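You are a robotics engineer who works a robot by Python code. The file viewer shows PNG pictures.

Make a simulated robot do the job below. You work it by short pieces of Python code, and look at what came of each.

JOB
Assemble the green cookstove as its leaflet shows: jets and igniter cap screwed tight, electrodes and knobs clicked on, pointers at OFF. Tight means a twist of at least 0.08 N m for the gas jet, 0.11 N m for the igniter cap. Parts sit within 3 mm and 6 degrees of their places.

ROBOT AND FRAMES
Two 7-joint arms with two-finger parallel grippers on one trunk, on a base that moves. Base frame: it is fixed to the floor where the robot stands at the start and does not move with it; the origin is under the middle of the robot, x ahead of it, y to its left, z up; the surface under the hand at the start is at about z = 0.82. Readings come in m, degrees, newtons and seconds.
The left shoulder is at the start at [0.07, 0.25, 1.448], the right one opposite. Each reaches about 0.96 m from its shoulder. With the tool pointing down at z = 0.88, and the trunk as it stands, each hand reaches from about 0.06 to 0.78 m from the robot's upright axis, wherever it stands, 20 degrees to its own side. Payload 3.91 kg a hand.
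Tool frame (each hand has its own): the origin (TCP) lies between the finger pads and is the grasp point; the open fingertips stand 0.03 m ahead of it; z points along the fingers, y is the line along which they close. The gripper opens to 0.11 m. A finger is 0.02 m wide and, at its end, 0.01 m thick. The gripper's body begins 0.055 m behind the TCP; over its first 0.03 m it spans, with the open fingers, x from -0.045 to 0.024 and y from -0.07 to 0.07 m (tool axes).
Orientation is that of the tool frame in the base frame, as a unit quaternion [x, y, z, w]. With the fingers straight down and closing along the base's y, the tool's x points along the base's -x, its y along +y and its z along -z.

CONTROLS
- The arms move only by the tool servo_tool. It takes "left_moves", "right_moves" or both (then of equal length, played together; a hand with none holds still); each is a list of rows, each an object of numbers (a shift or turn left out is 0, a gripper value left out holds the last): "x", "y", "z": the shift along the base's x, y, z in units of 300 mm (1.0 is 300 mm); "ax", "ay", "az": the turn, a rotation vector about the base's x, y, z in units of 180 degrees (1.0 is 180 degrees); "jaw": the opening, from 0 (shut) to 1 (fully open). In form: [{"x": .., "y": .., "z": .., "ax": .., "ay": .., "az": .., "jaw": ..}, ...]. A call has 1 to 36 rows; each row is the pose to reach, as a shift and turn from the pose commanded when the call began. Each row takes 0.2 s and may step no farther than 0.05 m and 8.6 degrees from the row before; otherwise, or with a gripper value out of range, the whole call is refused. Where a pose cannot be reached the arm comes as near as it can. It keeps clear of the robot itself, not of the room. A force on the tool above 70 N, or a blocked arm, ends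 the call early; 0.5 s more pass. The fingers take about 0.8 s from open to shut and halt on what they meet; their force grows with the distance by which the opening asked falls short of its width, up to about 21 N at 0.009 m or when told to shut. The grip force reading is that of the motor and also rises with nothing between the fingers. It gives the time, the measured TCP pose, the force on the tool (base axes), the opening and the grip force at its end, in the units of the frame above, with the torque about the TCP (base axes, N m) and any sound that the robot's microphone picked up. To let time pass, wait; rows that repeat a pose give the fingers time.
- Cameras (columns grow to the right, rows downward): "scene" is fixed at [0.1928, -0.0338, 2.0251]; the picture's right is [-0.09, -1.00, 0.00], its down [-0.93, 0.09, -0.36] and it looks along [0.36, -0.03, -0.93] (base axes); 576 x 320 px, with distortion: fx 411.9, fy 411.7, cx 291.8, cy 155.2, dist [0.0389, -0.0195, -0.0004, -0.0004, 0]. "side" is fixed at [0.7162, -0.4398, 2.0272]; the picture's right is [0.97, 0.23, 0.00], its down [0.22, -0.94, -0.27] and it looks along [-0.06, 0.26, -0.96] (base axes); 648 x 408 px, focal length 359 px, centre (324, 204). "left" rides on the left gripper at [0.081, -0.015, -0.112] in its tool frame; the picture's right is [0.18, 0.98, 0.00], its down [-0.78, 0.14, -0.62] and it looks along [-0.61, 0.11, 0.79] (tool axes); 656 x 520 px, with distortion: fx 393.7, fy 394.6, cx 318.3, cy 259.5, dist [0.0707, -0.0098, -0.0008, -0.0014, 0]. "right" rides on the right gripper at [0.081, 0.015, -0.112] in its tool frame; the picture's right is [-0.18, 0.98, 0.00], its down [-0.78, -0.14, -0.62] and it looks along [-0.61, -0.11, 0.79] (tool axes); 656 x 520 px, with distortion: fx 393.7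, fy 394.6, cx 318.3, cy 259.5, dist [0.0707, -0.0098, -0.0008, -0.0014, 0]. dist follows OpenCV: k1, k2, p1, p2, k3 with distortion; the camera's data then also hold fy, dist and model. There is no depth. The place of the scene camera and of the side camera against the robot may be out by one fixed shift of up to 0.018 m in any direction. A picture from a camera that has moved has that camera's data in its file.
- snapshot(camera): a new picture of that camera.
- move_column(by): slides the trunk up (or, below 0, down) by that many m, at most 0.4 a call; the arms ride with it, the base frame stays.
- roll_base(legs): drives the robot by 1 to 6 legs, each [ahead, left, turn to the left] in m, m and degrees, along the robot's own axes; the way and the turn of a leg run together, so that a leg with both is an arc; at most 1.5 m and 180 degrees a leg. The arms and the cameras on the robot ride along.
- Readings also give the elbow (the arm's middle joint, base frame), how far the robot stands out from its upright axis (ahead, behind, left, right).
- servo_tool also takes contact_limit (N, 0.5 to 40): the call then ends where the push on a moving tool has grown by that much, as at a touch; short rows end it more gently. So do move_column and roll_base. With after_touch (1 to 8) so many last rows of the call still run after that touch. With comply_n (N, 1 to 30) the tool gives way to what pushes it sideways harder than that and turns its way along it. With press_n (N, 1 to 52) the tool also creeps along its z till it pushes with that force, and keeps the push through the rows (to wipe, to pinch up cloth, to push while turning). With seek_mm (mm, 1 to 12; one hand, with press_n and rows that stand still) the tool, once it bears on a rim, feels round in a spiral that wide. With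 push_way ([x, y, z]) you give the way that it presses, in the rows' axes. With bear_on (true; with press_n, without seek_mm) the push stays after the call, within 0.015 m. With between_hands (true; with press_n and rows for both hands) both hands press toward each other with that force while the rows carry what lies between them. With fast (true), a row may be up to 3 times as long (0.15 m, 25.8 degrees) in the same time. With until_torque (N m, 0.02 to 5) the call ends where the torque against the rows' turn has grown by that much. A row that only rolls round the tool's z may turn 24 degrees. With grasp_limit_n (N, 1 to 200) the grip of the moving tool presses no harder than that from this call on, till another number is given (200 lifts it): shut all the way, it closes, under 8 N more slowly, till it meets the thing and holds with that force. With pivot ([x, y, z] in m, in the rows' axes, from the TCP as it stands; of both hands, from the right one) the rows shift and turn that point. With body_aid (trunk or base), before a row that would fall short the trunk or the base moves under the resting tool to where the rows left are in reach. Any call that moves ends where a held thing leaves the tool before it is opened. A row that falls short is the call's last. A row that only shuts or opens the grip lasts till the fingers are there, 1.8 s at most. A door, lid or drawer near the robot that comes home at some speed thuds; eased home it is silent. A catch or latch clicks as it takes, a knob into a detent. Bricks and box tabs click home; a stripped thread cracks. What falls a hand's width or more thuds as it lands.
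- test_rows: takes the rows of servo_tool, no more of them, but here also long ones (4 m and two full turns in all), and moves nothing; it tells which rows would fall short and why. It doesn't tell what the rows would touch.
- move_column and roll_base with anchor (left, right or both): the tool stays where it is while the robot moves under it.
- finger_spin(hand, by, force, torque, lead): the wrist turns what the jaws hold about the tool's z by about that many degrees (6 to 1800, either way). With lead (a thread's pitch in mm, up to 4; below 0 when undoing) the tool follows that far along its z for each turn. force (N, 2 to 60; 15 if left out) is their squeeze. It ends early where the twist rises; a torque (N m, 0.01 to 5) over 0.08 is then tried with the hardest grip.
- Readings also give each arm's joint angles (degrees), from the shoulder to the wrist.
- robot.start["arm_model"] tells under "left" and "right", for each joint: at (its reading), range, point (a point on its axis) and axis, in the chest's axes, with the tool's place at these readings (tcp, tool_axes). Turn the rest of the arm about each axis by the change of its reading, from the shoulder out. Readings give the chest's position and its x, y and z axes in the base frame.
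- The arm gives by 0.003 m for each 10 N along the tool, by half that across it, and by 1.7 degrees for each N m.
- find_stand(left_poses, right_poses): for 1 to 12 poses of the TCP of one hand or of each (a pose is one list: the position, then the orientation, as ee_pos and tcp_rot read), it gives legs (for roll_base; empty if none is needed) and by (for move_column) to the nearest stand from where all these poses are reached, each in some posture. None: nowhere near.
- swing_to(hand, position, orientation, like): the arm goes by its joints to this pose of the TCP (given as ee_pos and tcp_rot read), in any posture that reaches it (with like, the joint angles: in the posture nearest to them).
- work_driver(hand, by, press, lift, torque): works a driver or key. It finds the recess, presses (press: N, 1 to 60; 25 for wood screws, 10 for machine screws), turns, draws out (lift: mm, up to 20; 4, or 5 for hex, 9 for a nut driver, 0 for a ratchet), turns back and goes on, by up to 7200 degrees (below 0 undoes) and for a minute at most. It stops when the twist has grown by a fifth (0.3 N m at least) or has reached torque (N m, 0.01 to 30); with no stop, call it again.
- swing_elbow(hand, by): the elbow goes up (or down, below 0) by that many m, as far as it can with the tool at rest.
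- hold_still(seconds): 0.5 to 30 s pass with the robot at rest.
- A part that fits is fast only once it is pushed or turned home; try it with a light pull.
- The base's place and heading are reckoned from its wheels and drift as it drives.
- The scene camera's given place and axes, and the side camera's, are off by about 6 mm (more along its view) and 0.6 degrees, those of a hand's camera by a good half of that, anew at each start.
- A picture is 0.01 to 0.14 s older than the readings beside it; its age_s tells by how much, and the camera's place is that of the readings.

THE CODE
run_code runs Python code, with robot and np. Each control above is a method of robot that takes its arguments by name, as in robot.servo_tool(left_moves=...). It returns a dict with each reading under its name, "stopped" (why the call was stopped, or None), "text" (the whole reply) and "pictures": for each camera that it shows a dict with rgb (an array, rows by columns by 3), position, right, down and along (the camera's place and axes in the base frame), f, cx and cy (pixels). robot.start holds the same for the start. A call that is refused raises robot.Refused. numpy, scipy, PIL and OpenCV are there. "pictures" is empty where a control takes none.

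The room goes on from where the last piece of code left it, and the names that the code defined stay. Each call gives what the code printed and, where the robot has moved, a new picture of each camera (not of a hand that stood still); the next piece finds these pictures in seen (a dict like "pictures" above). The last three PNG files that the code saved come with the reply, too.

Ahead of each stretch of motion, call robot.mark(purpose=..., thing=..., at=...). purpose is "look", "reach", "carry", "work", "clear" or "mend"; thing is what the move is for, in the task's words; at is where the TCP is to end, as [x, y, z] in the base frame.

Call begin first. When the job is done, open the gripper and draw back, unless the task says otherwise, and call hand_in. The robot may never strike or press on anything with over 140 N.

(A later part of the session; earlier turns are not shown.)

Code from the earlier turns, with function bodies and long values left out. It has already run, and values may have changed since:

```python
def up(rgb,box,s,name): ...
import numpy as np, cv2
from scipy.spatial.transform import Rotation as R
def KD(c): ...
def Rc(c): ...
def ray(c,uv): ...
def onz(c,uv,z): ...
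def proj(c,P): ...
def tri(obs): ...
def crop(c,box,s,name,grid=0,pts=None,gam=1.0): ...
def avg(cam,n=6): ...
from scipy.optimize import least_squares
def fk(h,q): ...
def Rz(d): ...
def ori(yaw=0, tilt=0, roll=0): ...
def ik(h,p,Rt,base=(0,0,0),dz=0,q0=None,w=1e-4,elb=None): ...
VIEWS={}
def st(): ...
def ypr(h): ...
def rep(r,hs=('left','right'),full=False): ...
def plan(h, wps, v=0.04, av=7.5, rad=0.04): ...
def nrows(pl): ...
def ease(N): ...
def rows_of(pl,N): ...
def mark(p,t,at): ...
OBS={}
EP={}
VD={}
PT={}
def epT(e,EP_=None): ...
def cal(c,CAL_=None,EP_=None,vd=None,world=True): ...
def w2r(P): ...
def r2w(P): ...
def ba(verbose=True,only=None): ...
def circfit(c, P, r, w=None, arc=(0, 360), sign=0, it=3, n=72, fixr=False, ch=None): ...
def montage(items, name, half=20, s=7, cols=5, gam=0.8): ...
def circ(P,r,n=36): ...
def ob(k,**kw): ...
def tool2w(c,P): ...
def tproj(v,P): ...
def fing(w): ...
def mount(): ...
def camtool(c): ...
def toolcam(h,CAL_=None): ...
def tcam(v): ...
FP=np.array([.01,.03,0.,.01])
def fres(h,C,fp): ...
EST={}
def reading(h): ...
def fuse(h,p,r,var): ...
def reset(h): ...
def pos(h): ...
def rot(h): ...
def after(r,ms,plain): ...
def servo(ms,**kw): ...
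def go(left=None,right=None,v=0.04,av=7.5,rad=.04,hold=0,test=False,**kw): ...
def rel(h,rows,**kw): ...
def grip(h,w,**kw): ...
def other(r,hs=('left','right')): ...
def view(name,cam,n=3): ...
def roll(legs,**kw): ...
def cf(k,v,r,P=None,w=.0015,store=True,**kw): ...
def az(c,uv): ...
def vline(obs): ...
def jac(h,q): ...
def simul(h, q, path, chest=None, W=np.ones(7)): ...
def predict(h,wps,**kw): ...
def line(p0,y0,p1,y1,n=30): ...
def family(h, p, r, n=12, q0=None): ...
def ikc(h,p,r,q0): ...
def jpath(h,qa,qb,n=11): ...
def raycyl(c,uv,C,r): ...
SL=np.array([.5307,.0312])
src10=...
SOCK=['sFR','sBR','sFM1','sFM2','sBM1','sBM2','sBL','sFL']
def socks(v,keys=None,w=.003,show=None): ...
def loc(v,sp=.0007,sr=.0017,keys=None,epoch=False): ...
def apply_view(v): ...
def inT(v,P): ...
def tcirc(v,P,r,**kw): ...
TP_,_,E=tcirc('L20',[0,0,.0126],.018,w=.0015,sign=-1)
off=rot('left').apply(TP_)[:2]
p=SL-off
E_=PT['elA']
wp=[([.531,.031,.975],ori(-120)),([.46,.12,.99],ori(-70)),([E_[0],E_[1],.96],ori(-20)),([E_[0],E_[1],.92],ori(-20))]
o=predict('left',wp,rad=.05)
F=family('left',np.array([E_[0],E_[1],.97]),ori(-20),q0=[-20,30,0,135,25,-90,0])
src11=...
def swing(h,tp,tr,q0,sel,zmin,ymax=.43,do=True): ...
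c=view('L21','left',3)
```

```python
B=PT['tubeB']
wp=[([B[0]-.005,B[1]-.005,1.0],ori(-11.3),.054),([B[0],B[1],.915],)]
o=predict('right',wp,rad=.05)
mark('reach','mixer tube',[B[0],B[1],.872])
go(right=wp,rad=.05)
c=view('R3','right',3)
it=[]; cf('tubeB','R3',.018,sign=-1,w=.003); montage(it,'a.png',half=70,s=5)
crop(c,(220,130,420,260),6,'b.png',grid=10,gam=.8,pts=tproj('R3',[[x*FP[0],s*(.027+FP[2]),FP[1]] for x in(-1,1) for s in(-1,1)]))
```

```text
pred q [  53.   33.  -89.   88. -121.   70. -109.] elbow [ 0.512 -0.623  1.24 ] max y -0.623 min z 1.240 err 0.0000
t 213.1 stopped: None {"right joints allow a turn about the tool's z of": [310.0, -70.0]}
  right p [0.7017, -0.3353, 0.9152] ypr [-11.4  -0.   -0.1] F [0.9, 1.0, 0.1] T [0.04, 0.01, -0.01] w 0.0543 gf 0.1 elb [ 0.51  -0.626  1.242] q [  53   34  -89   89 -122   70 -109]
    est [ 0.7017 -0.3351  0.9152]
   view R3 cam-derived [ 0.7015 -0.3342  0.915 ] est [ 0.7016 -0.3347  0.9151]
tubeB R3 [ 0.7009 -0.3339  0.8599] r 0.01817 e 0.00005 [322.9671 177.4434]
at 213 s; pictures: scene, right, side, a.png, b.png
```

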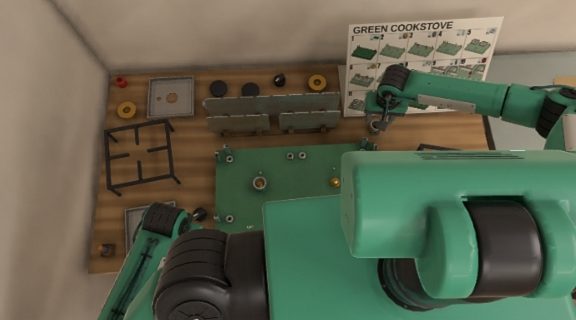

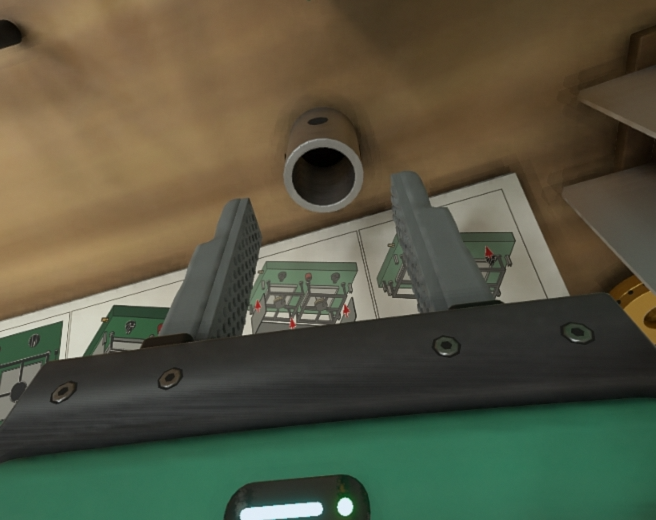

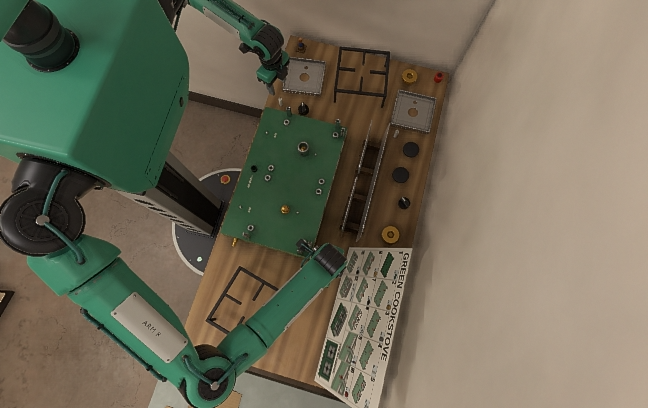

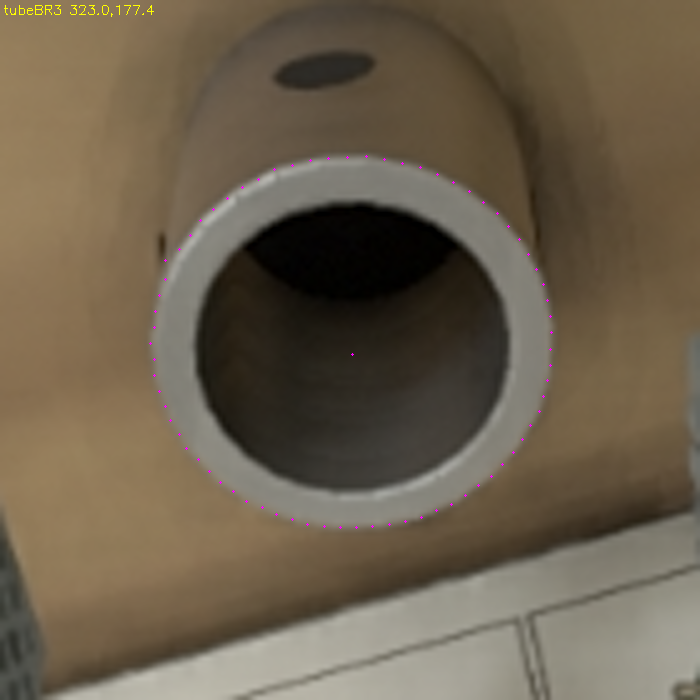

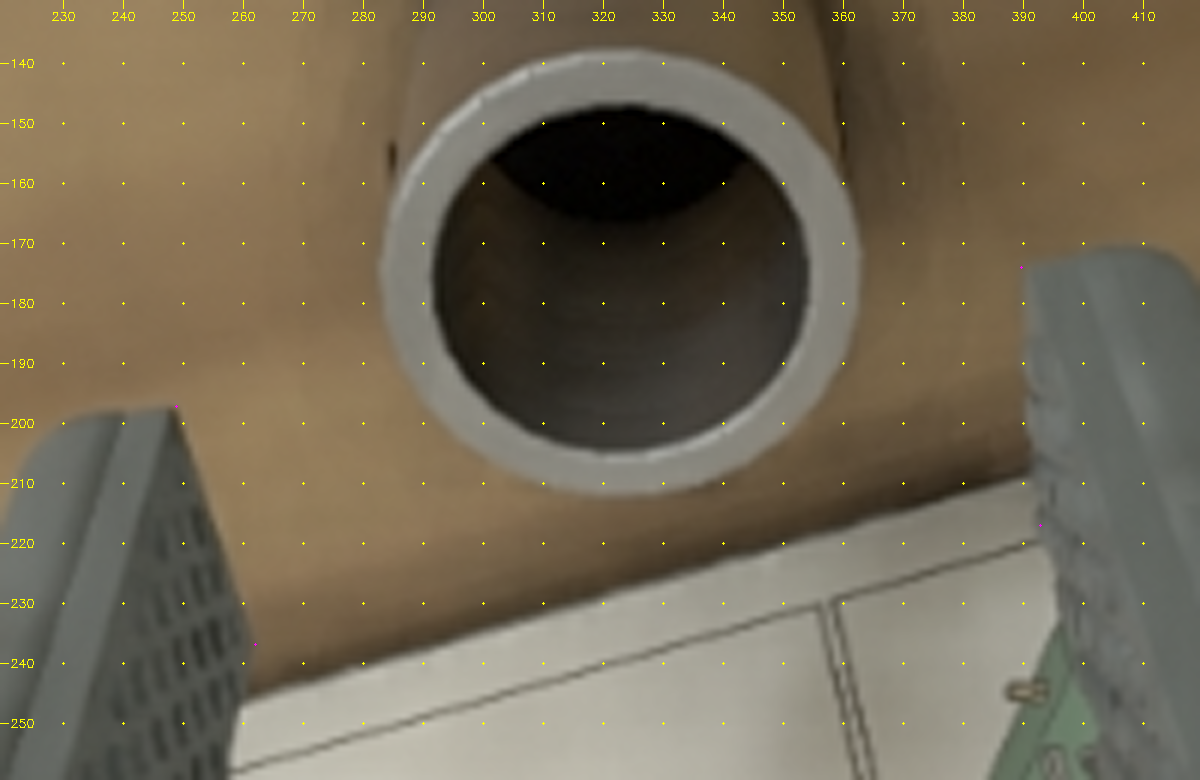

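```python
go(right=[([.7010,-.3339,.872],ori(-11.3))],v=.018)
grip('right',0)
SR=np.array([.5224,-.1806])
mark('carry','mixer tube',[SR[0],SR[1],.932])
go(right=[([.701,-.3339,1.005],ori(-10)),([SR[0],SR[1],1.005],ori(0)),([SR[0],SR[1],.975],)],rad=.03)
c=view('R4','right',3)
print(socks('R4',show='b.png')); loc('R4')
TP_,_,E=tcirc('R4',[0,0,.0122],.018,w=.0015,sign=-1)
crop(c,(220,80,420,290),5,'a.png',grid=10,gam=.8,pts=np.r_[proj(cal('R4'),circ(PT['seatR'],.0125)),E])
```

```text
t 214.9 stopped: None {"right joints allow a turn about the tool's z of": [310.0, -70.0]}
  right p [0.7025, -0.3351, 0.8714] ypr [-11.3  -0.    0. ] F [-0.1, -0.3, 0.0] T [-0.02, -0.01, 0.01] w 0.0543 gf 0.1 elb [ 0.511 -0.61   1.221] q [  50   32  -90   83 -123   66 -110]
    est [ 0.7016 -0.3344  0.8718]
t 215.5 stopped: None {"right joints allow a turn about the tool's z of": [310.0, -70.0]}
  right p [0.7014, -0.3356, 0.8722] ypr [-11.3  -0.   -0. ] F [0.9, -0.3, -0.3] T [-0.01, -0.03, -0.02] w 0.0349 gf 21.4 elb [ 0.51  -0.61   1.222] q [  50   32  -90   83 -123   66 -110]
    {'right_mean force': [0.55, 0.06, 0.3]}
    est [ 0.7015 -0.3347  0.8719]
t 218.3 stopped: None {"right joints allow a turn about the tool's z of": [290.0, -120.0]}
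  right p [0.5229, -0.1795, 0.973] ypr [0.  0.1 0. ] F [-0.4, 0.9, -0.6] T [0.02, 0.01, 0.03] w 0.0349 gf 20.8 elb [ 0.532 -0.55   1.208] q [  51   22  -97  112 -132   85  -86]
    est [ 0.5228 -0.1797  0.9734]
   view R4 cam-derived [ 0.5211 -0.1791  0.9721] est [ 0.5221 -0.1795  0.9728]
['sBM1', 'sBM2']
loc R4 ['sBM1', 'sBM2'] res 0.2 d [ 0.  -0.3  0. ] [-0.01 -0.   -0.01]
in tool [ 0.0004 -0.0002  0.0122] r 0.01833 e 0.00008
at 218 s; pictures: scene, right, side, b.png, a.png
```

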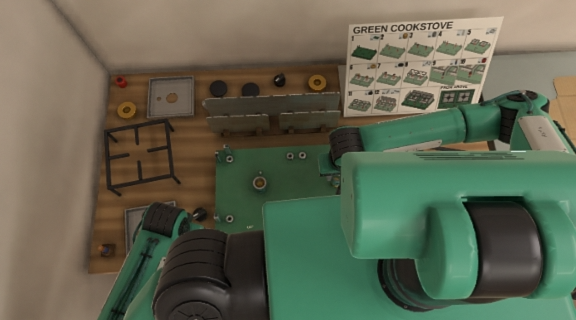

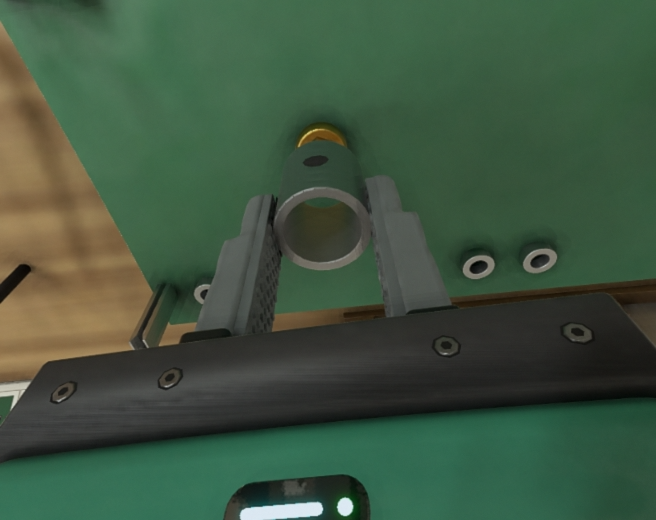

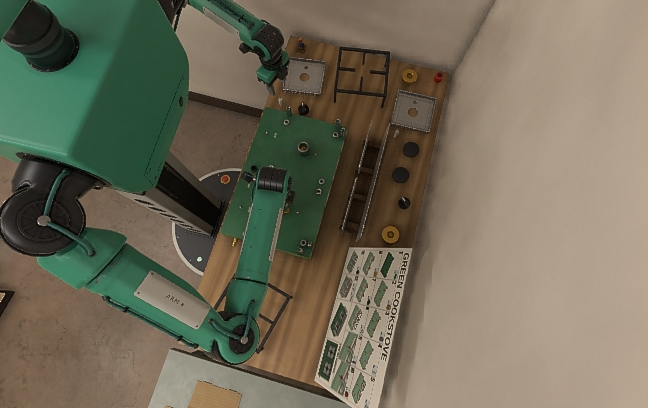

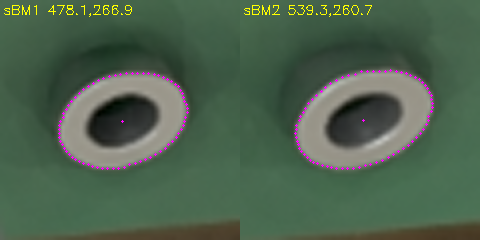

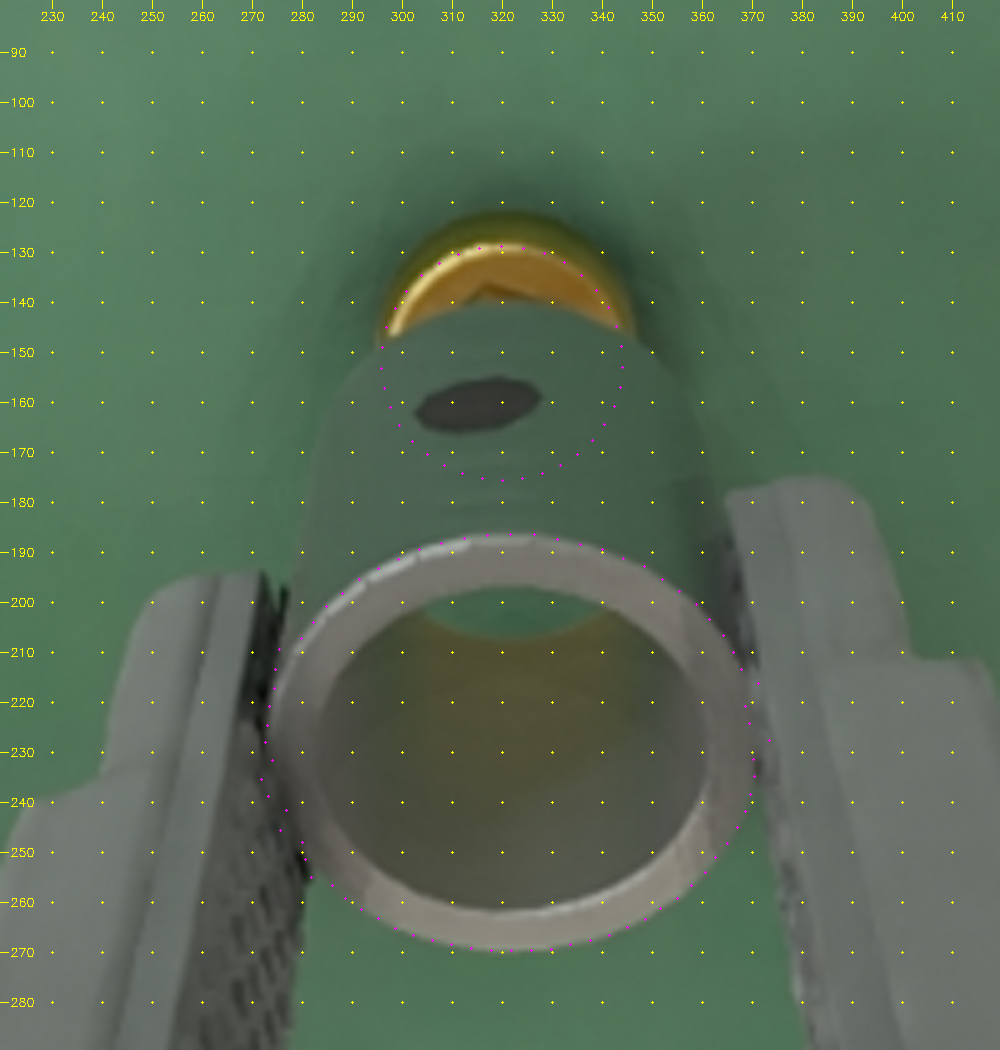

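```python
off=rot('right').apply(TP_)[:2]; p=SR-off; print(pos('right'),p)
go(right=[([p[0],p[1],.963],ori(0)),([p[0],p[1],.941],)],v=.015)
r=rel('right',[(0,0,-.003*i) for i in range(1,6)],contact_limit=4)
```

```text
[ 0.5221 -0.1797  0.9728] [ 0.5228 -0.1804]
t 219.6 stopped: None {"right joints allow a turn about the tool's z of": [290.0, -120.0]}
  right p [0.5236, -0.1811, 0.9426] ypr [ 0.  -0.1 -0. ] F [0.9, -0.1, -0.2] T [0.0, -0.02, -0.04] w 0.0349 gf 20.9 elb [ 0.525 -0.547  1.199] q [  49   22  -98  108 -134   82  -87]
    est [ 0.523  -0.1806  0.9414]
t 221.2 stopped: stopped in row 5 (right hand): the force on the tool changed by as much as was asked; the commanded pose now lies on the row's line, as far along as the tool got {"right joints allow a turn about the tool's z of": [290.0, -110.0]}
  right p [0.5223, -0.1804, 0.9311] ypr [ 0.1 -0.2 -0.1] F [0.4, -0.3, -0.5] T [-0.02, -0.02, -0.01] w 0.0349 gf 20.9 elb [ 0.521 -0.542  1.194] q [  49   22  -99  107 -135   81  -87]
    est [ 0.5223 -0.1804  0.9311]
at 221 s; pictures: scene, right, side
```

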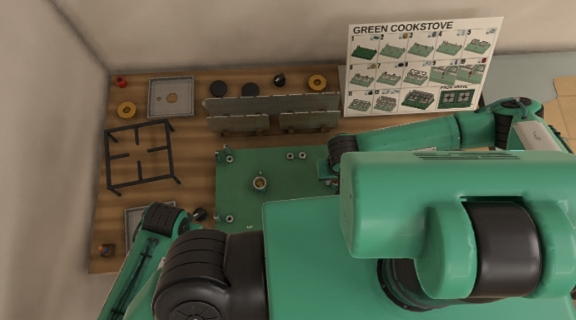

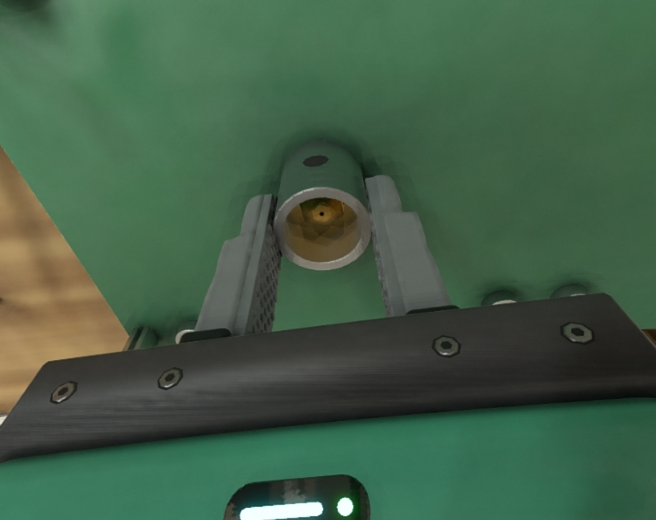

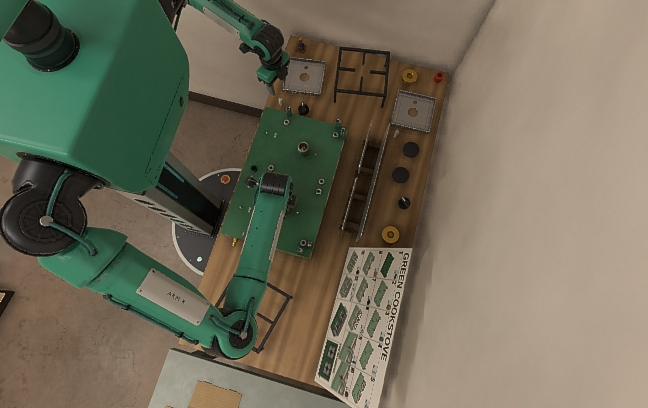

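```python
mark('clear','mixer tube',[.46,-.46,1.09])
grip('right',.05)
go(right=[([.5223,-.1804,1.0],),([.46,-.46,1.09],ori(0),.09)],rad=.04)
c=view('R5','right',3)
it=[]
ob('stemL',L21=(26,188.5),L20=(45.3,174.5)); ob('knobAw',L21=(346,237.5)); ob('trayAf',L21=(414,79)); 
cf('trayA','L21',.019,P=onz(cal('L21'),(530.5,154.5),.822),w=.003); cf('trayAs','L21',.0075,P=onz(cal('L21'),(600.3,139.3),.822),w=.002)
del OBS['elA'],PT['elA']
for z in(.855,.86,.865): cf('elA','L21',.006,P=onz(cal('L21'),(319.9,128),z),w=.001,store=False,sign=-1)
print(onz(cal('L21'),(319.3,95),.8195))
it+=[('stem','L21',OBS['stemL']['L21']),('stem','L20',OBS['stemL']['L20']),('k','L21',OBS['knobAw']['L21']),('t','L21',OBS['trayAf']['L21'])]
montage(it,'a.png',half=40,s=4,cols=5)
```

```text
t 221.8 stopped: None {"right joints allow a turn about the tool's z of": [290.0, -110.0]}
  right p [0.5219, -0.1804, 0.9315] ypr [ 0.1 -0.2 -0.2] F [-0.1, -0.4, -0.9] T [0.02, -0.03, 0.0] w 0.0503 gf 0.0 elb [ 0.521 -0.542  1.194] q [  49   21  -99  107 -135   81  -87]
    {'right_mean force': [0.32, 0.0, -0.26]}
    est [ 0.5221 -0.1804  0.9313]
t 225.0 stopped: None {"right joints allow a turn about the tool's z of": [280.0, -70.0]}
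  right p [0.4609, -0.4594, 1.0904] ypr [ 0.  -0.2 -0.1] F [-0.5, 0.0, 0.5] T [-0.02, -0.01, -0.02] w 0.09 gf 0.1 elb [ 0.347 -0.799  1.379] q [  58   75  -96  144 -125   76 -106]
    est [ 0.4608 -0.4595  1.0903]
   view R5 cam-derived [ 0.4611 -0.459   1.0891] est [ 0.4609 -0.4593  1.0898]
trayA L21 [0.449  0.3532 0.822 ] r 0.01924 e 0.00010 [528.9209 155.7933]
trayAs L21 [0.4454 0.3952 0.822 ] r 0.00760 e 0.00004 [599.8351 139.1557]
elA L21 [0.3945 0.2196 0.855 ] r 0.00605 e 0.00008 [319.9908 127.7706]
elA L21 [0.3927 0.2198 0.86  ] r 0.00591 e 0.00008 [319.9797 127.7591]
elA L21 [0.3909 0.2201 0.865 ] r 0.00578 e 0.00008 [319.9835 127.758 ]
[0.3872 0.2206 0.8195]
at 225 s; pictures: scene, right, side, a.png
```

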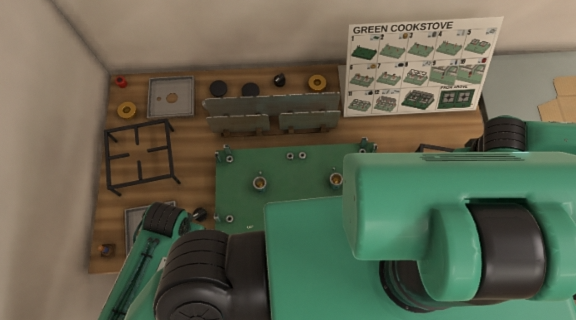

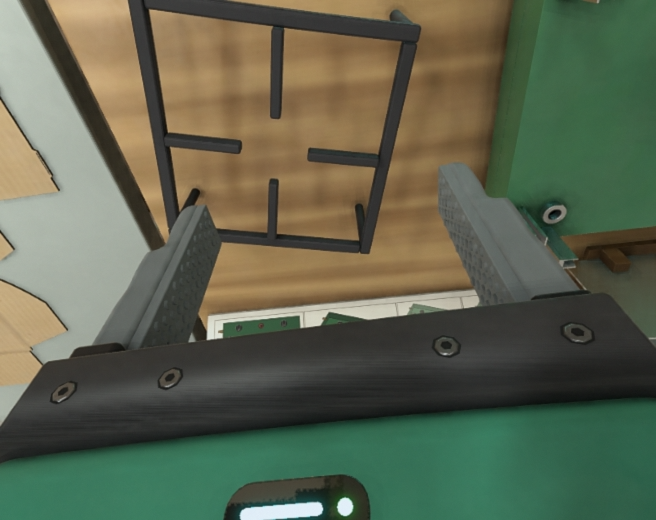

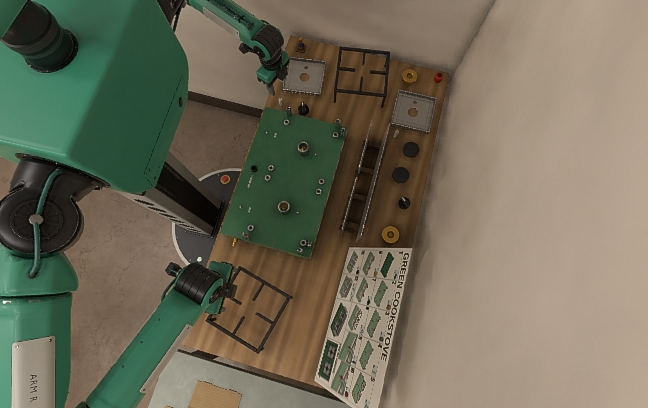

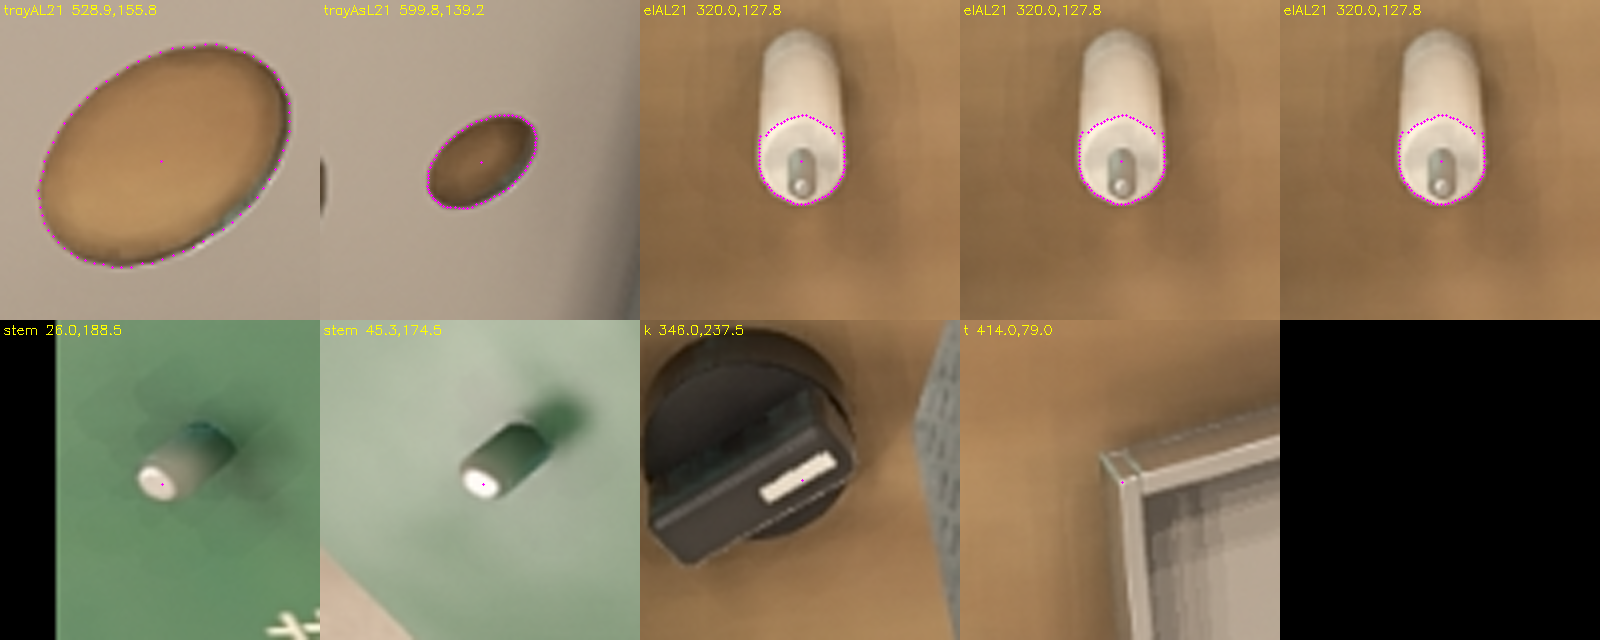

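```python
ob('stemL',L21=(24.6,188.3),L20=(44.6,174.2)); ob('knobAw',L21=(345,236.7)); ob('trayAf',L21=(414,79))
mark('reach','electrode',[.3931,.2198,.870])
go(left=[([.3931,.2198,.93],ori(-20),.032),([.3931,.2198,.870],)],v=.025)
c=view('L22','left',2); P0,_,E=tcirc('L22',[0,0,.011],.006,w=.0015,sign=-1)
grip('left',0)
PL=PT['pinL']; mark('carry','electrode',[PL[0],PL[1],.93])
wp=[([.3931,.2198,1.005],ori(-18)),([PL[0],PL[1],1.005],ori(-2.3)),([PL[0],PL[1],.962],)]
o=predict('left',wp,rad=.035); assert o[:,8].max()<.43
go(left=wp,rad=.035)
c=view('L23','left',3); P1,_,E=tcirc('L23',P0,.006,w=.001,sign=-1)
print(socks('L23'))
crop(c,(240,60,400,250),6,'a.png',grid=10,gam=.8,pts=np.r_[[proj(cal('L23'),PL)],E])
```

```text
t 226.3 stopped: None {"left joints allow a turn about the tool's z of": [210.0, -130.0]}
  left p [0.3934, 0.2205, 0.8712] ypr [-20.    0.    0.1] F [-0.1, 0.4, 0.1] T [0.0, 0.02, 0.01] w 0.0321 gf 0.1 elb [0.055 0.319 1.182] q [-38  37  -2 117  28 -74  -2]
    est [0.3933 0.2202 0.8706]
   view L22 cam-derived [0.3926 0.2203 0.8699] est [0.393  0.2202 0.8704]
in tool [ 0.0004 -0.0015  0.011 ] r 0.00596 e 0.00009
t 226.9 stopped: None {"left joints allow a turn about the tool's z of": [210.0, -130.0]}
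  left p [0.3932, 0.2204, 0.871] ypr [-20.    0.    0.1] F [0.1, 0.1, -0.4] T [0.03, 0.02, 0.0] w 0.011 gf 21.1 elb [0.055 0.319 1.182] q [-38  37  -2 117  28 -74  -2]
    {'left_mean force': [-0.15, -0.1, 0.1]}
    est [0.3931 0.2203 0.8705]
pred q [   0.   19.  -24.  114.   19. -106.   28.] elbow [0.257 0.205 1.067] max y 0.350 min z 1.067 err 0.0000
t 230.5 stopped: None {"left joints allow a turn about the tool's z of": [240.0, -100.0]}
  left p [0.5717, 0.0284, 0.9626] ypr [-2.4  0.1 -0.1] F [1.2, -1.0, 0.2] T [0.03, -0.01, 0.02] w 0.011 gf 20.8 elb [0.255 0.205 1.066] q [   0   19  -24  115   18 -106   28]
    est [0.5719 0.0286 0.9625]
   view L23 cam-derived [0.5723 0.0281 0.9619] est [0.5721 0.0284 0.9622]
in tool [ 0.0006 -0.0013  0.011 ] r 0.00633 e 0.00029
['sBM1', 'sBM2', 'sBL']
at 231 s; pictures: scene, left, side, a.png
```

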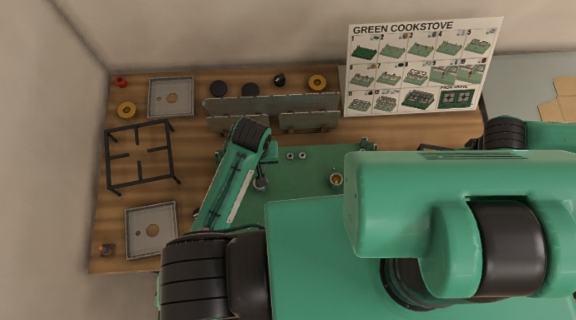

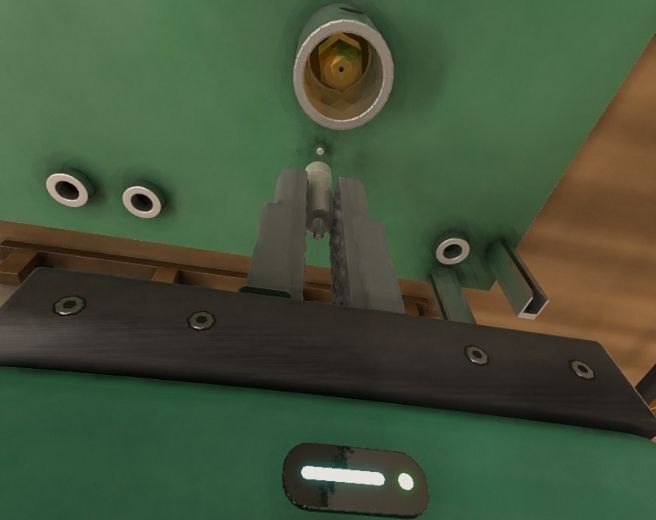

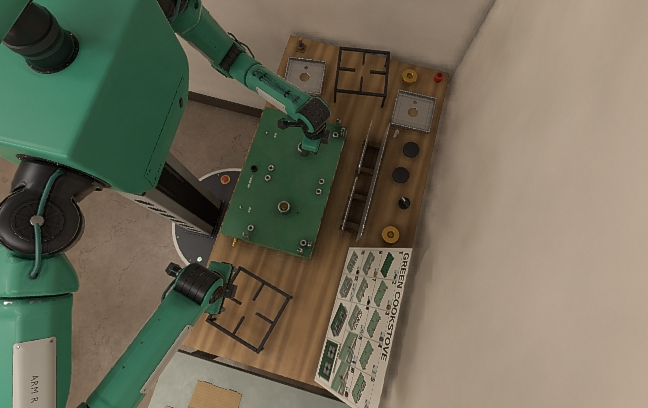

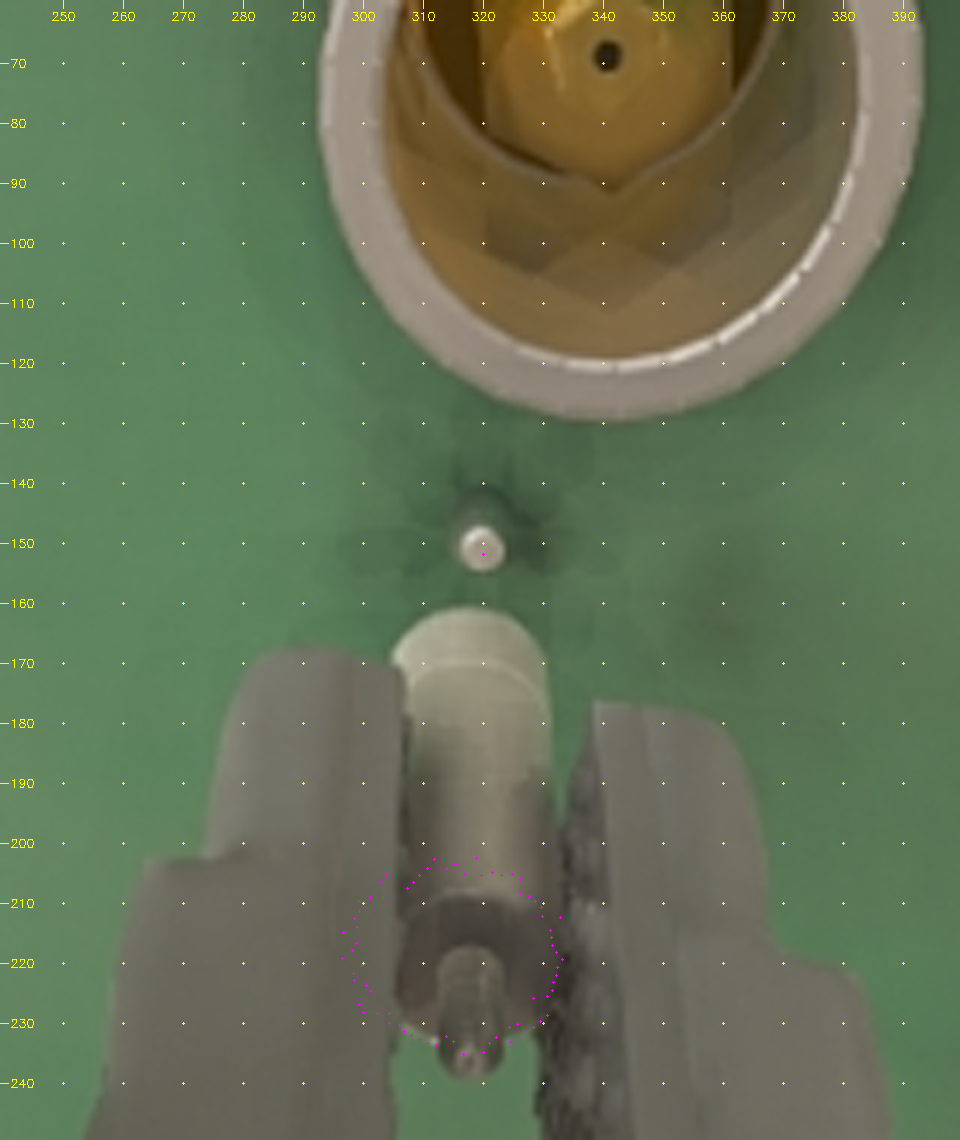

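```python
ob('pinL',L23=(319.6,151)); loc('L23')
Pb,_,Eb=tcirc('L23',[0,0,.051],.006,w=.0015,sign=-1,arc=(-85,75),fixr=True)
Pt,_,Et=tcirc('L23',[0,0,.0115],.006,w=.001,sign=1,arc=(-60,60),fixr=True)
print('pin in tool',inT('L23',PT['pinL']), onz(tcam('L23'),(319.6,151),inT('L23',PT['pinL'])[2]))
it=[];cf('tubeL','L23',.018,P=[.5307,.0312,.919],sign=-1,store=False,w=.002)
crop(VIEWS['L23'],(280,130,360,250),9,'a.png',pts=np.r_[Eb,Et])
crop(VIEWS['L22'],(280,130,360,250),9,'b.png',grid=10)
```

```text
loc L23 ['sBM1', 'sBM2', 'sBL', 'pinL'] res 0.4 d [0.1 0.3 0.6] [-0.06 -0.01  0.1 ]
in tool [-0.0006 -0.0001  0.051 ] r 0.00600 e 0.00004
in tool [-0.001   0.0005  0.0115] r 0.00600 e 0.00014
pin in tool [-0.0006  0.0011  0.0761] [-0.0006  0.0011  0.0761]
tubeL L23 [0.5314 0.0318 0.919 ] r 0.01825 e 0.00004 [342.8557  79.1395]
at 231 s; pictures: a.png, b.png
```

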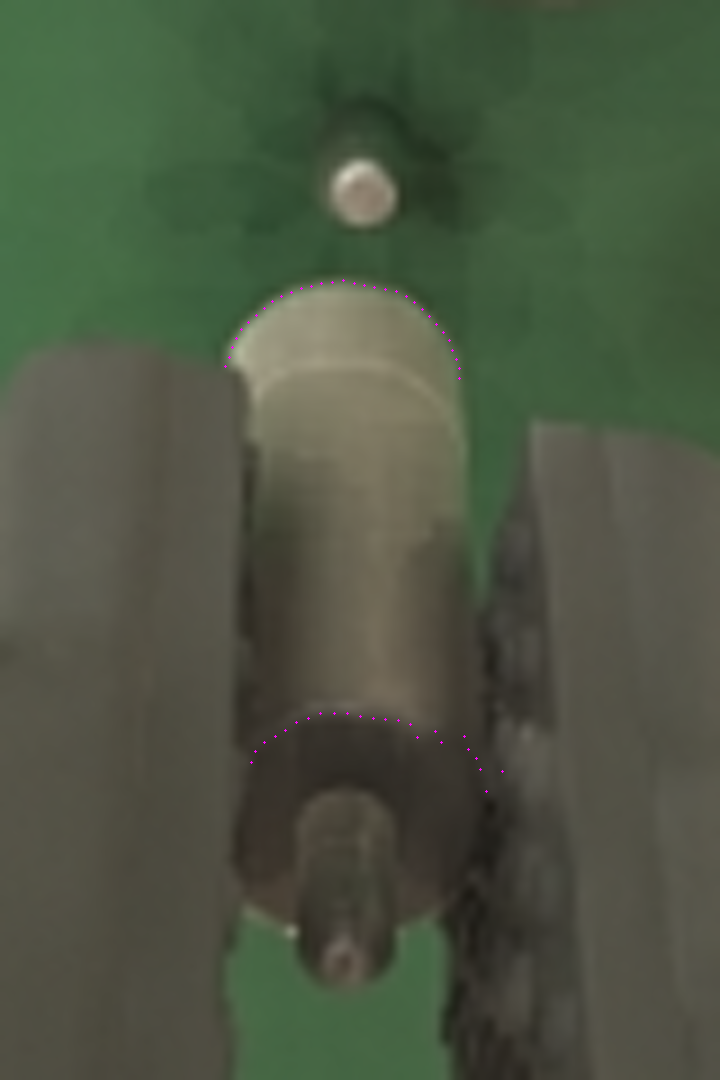

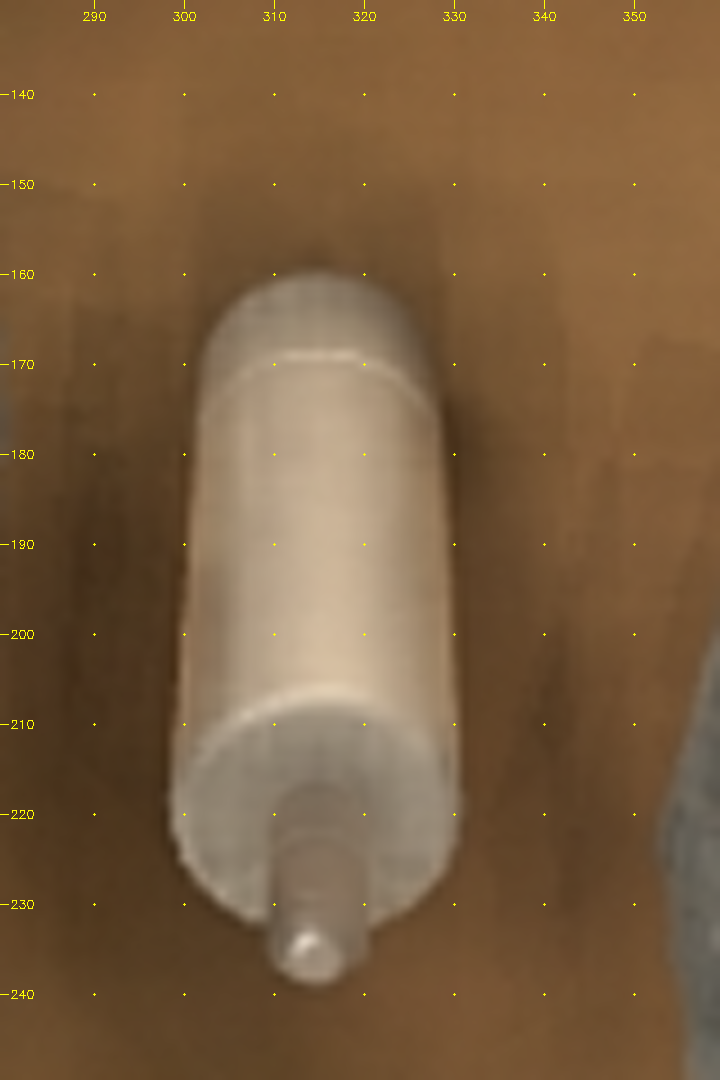

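```python
p=pos('left')+rot('left').apply([0,.0012,0])
go(left=[([p[0],p[1],.941],ori(-2.3))],v=.012)
mark('work','electrode',[p[0],p[1],.930])
r=rel('left',[(0,0,-.002*i) for i in range(1,9)],contact_limit=15)
print(r['text'].split('chest axes')[1])
c=view('L24','left',2); crop(c,(270,130,370,250),8,'a.png',grid=10)
```

```text
t 231.4 stopped: None {"left joints allow a turn about the tool's z of": [240.0, -100.0]}
  left p [0.5737, 0.0282, 0.9405] ypr [-2.3  0.  -0. ] F [-0.2, 0.6, 0.1] T [-0.02, -0.01, -0.02] w 0.011 gf 20.9 elb [0.249 0.204 1.063] q [   0   19  -24  112   18 -103   27]
    est [0.5726 0.0295 0.9409]
t 233.6 stopped: stopped in row 8 (left hand): the force on the tool changed by as much as was asked; the commanded pose now lies on the row's line, as far along as the tool got {"left joints allow a turn about the tool's z of": [240.0, -100.0], 'heard': 'snap'}
  left p [0.5726, 0.0293, 0.9318] ypr [-2.4  0.2  0.1] F [-2.5, -1.7, 2.4] T [-0.05, 0.07, -0.01] w 0.011 gf 20.6 elb [0.248 0.207 1.066] q [  -1   19  -25  111   17 -102   27]
    est [0.5726 0.0293 0.9318]
: [[1.0, 0.0051, -0.0014], [-0.0051, 1.0, 0.0012], [0.0014, -0.0012, 1.0]]
heard: snap
stopped in row 8 (left hand): the force on the tool changed by as much as was asked; the commanded pose now lies on the row's line, as far along as the tool got
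   view L24 cam-derived [0.5721 0.0285 0.9318] est [0.5723 0.0289 0.9318]
at 234 s; pictures: scene, left, side, a.png
```

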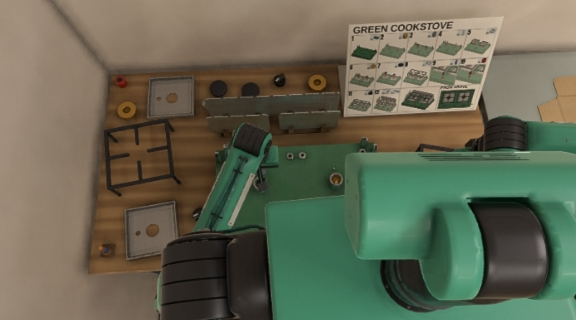

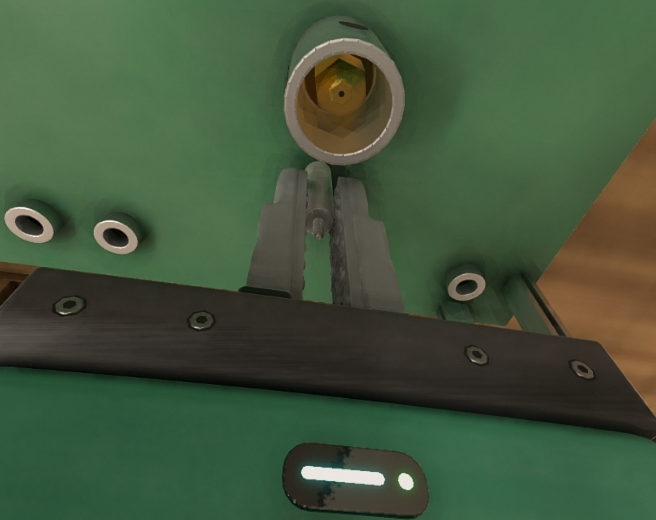

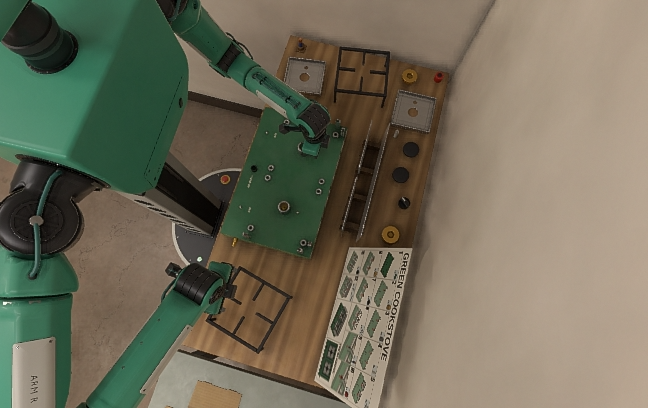

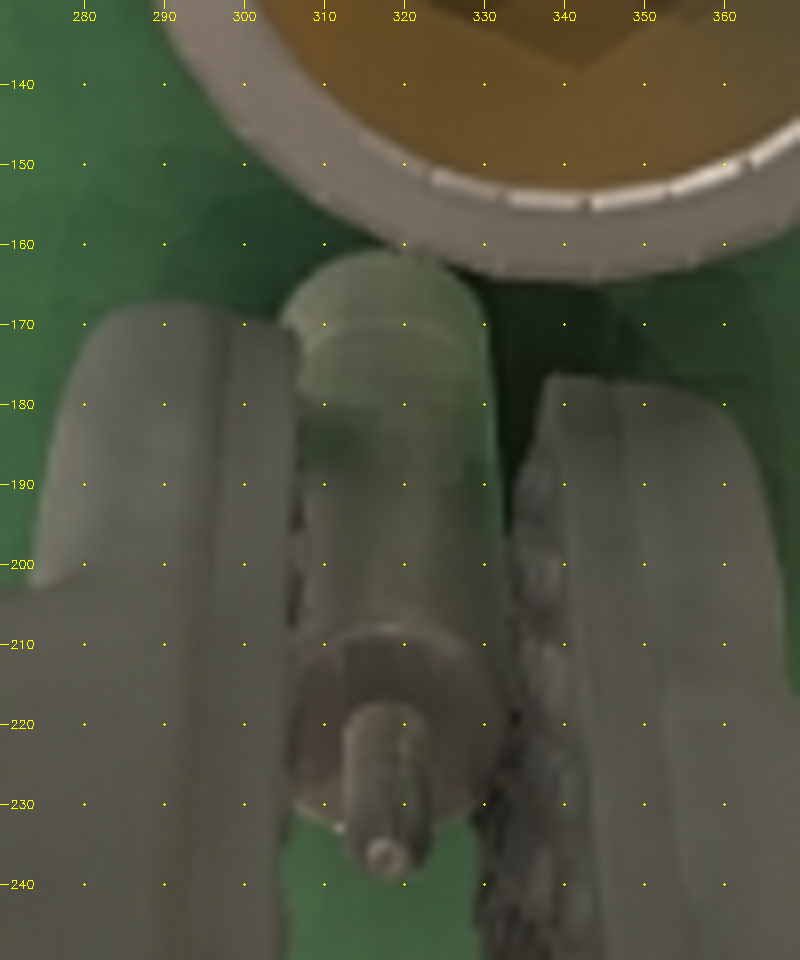

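```python
r=rel('left',[(0,0,.001),(0,0,.002),(0,0,.002),(0,0,.002)])
```

```text
t 234.4 stopped: None {"left joints allow a turn about the tool's z of": [240.0, -100.0]}
  left p [0.5725, 0.0293, 0.9318] ypr [-2.5  0.2  0.1] F [-1.2, -3.3, -1.9] T [-0.04, 0.04, -0.01] w 0.011 gf 21.2 elb [0.247 0.207 1.066] q [  -1   19  -25  111   17 -102   27]
    {'left_mean force': [-0.61, -2.57, -1.38]}
    est [0.5724 0.029  0.9331]
at 234 s; pictures: scene, side
```

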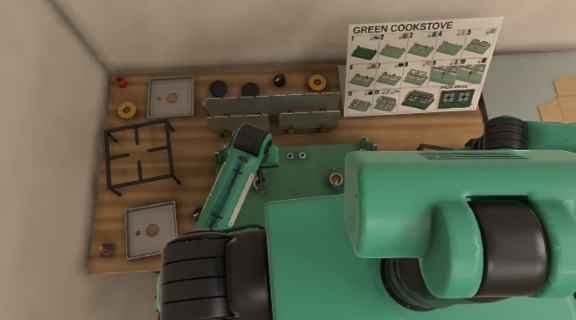

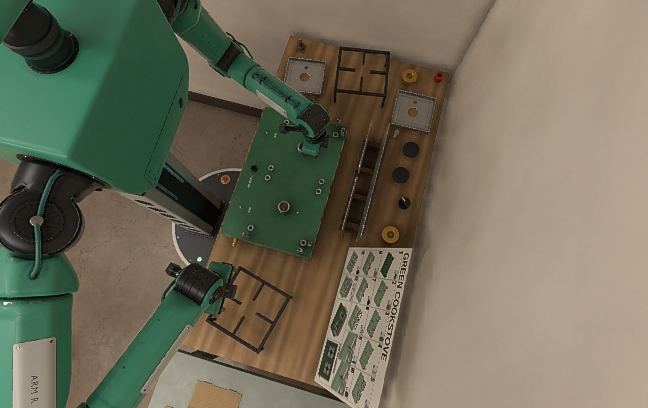

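```python
reset('left')
print(tri([(cal('S0'),(204.5,98.5)),(cal('D0'),(389,123))]))
c=cal('L1')
for z in(.935,.94,.945,.95): print(z,onz(c,[(0,43),(150,80),(296,116),(306,110)],z).ravel(),onz(cal('L0'),[(0,243),(27,247)],z).ravel(),onz(cal('S0'),[(210,98),(330,92.3)],z).ravel())
crop(VIEWS['L1'],(180,0,400,150),6,'a.png',grid=10,gam=.8)
it=[]; cf('elB','L1',.006,P=onz(c,(317.3,129.5),.859),w=.001,store=False,sign=-1); print(onz(c,(317.5,111.5),.8195))
```

```text
(array([0.792 , 0.1701, 0.9453]), [array([0.6, 0.5]), array([ 0.5, -0.5])])
0.935 [ 0.7887 -0.0346  0.935   0.7908  0.0603  0.935   0.7945  0.1682  0.935   0.7886  0.1751  0.935 ] [0.8014 0.0817 0.935  0.8019 0.1038 0.935 ] [ 0.7996  0.1577  0.935   0.7844 -0.1961  0.935 ]
0.94 [ 0.7871 -0.0315  0.94    0.7892  0.062   0.94    0.7929  0.1681  0.94    0.787   0.1749  0.94  ] [0.7969 0.0857 0.94   0.7974 0.1074 0.94  ] [ 0.7968  0.1568  0.94    0.7816 -0.1954  0.94  ]
0.945 [ 0.7855 -0.0283  0.945   0.7876  0.0636  0.945   0.7912  0.168   0.945   0.7854  0.1747  0.945 ] [0.7925 0.0896 0.945  0.793  0.111  0.945 ] [ 0.794   0.1559  0.945   0.7789 -0.1946  0.945 ]
0.95 [ 0.784  -0.0251  0.95    0.786   0.0653  0.95    0.7895  0.168   0.95    0.7839  0.1745  0.95  ] [0.7881 0.0936 0.95   0.7886 0.1146 0.95  ] [ 0.7912  0.155   0.95    0.7761 -0.1939  0.95  ]
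elB L1 [0.8289 0.1919 0.859 ] r 0.00600 e 0.00012 [317.2174 129.7534]
[0.8241 0.1914 0.8195]
at 234 s; pictures: a.png
```

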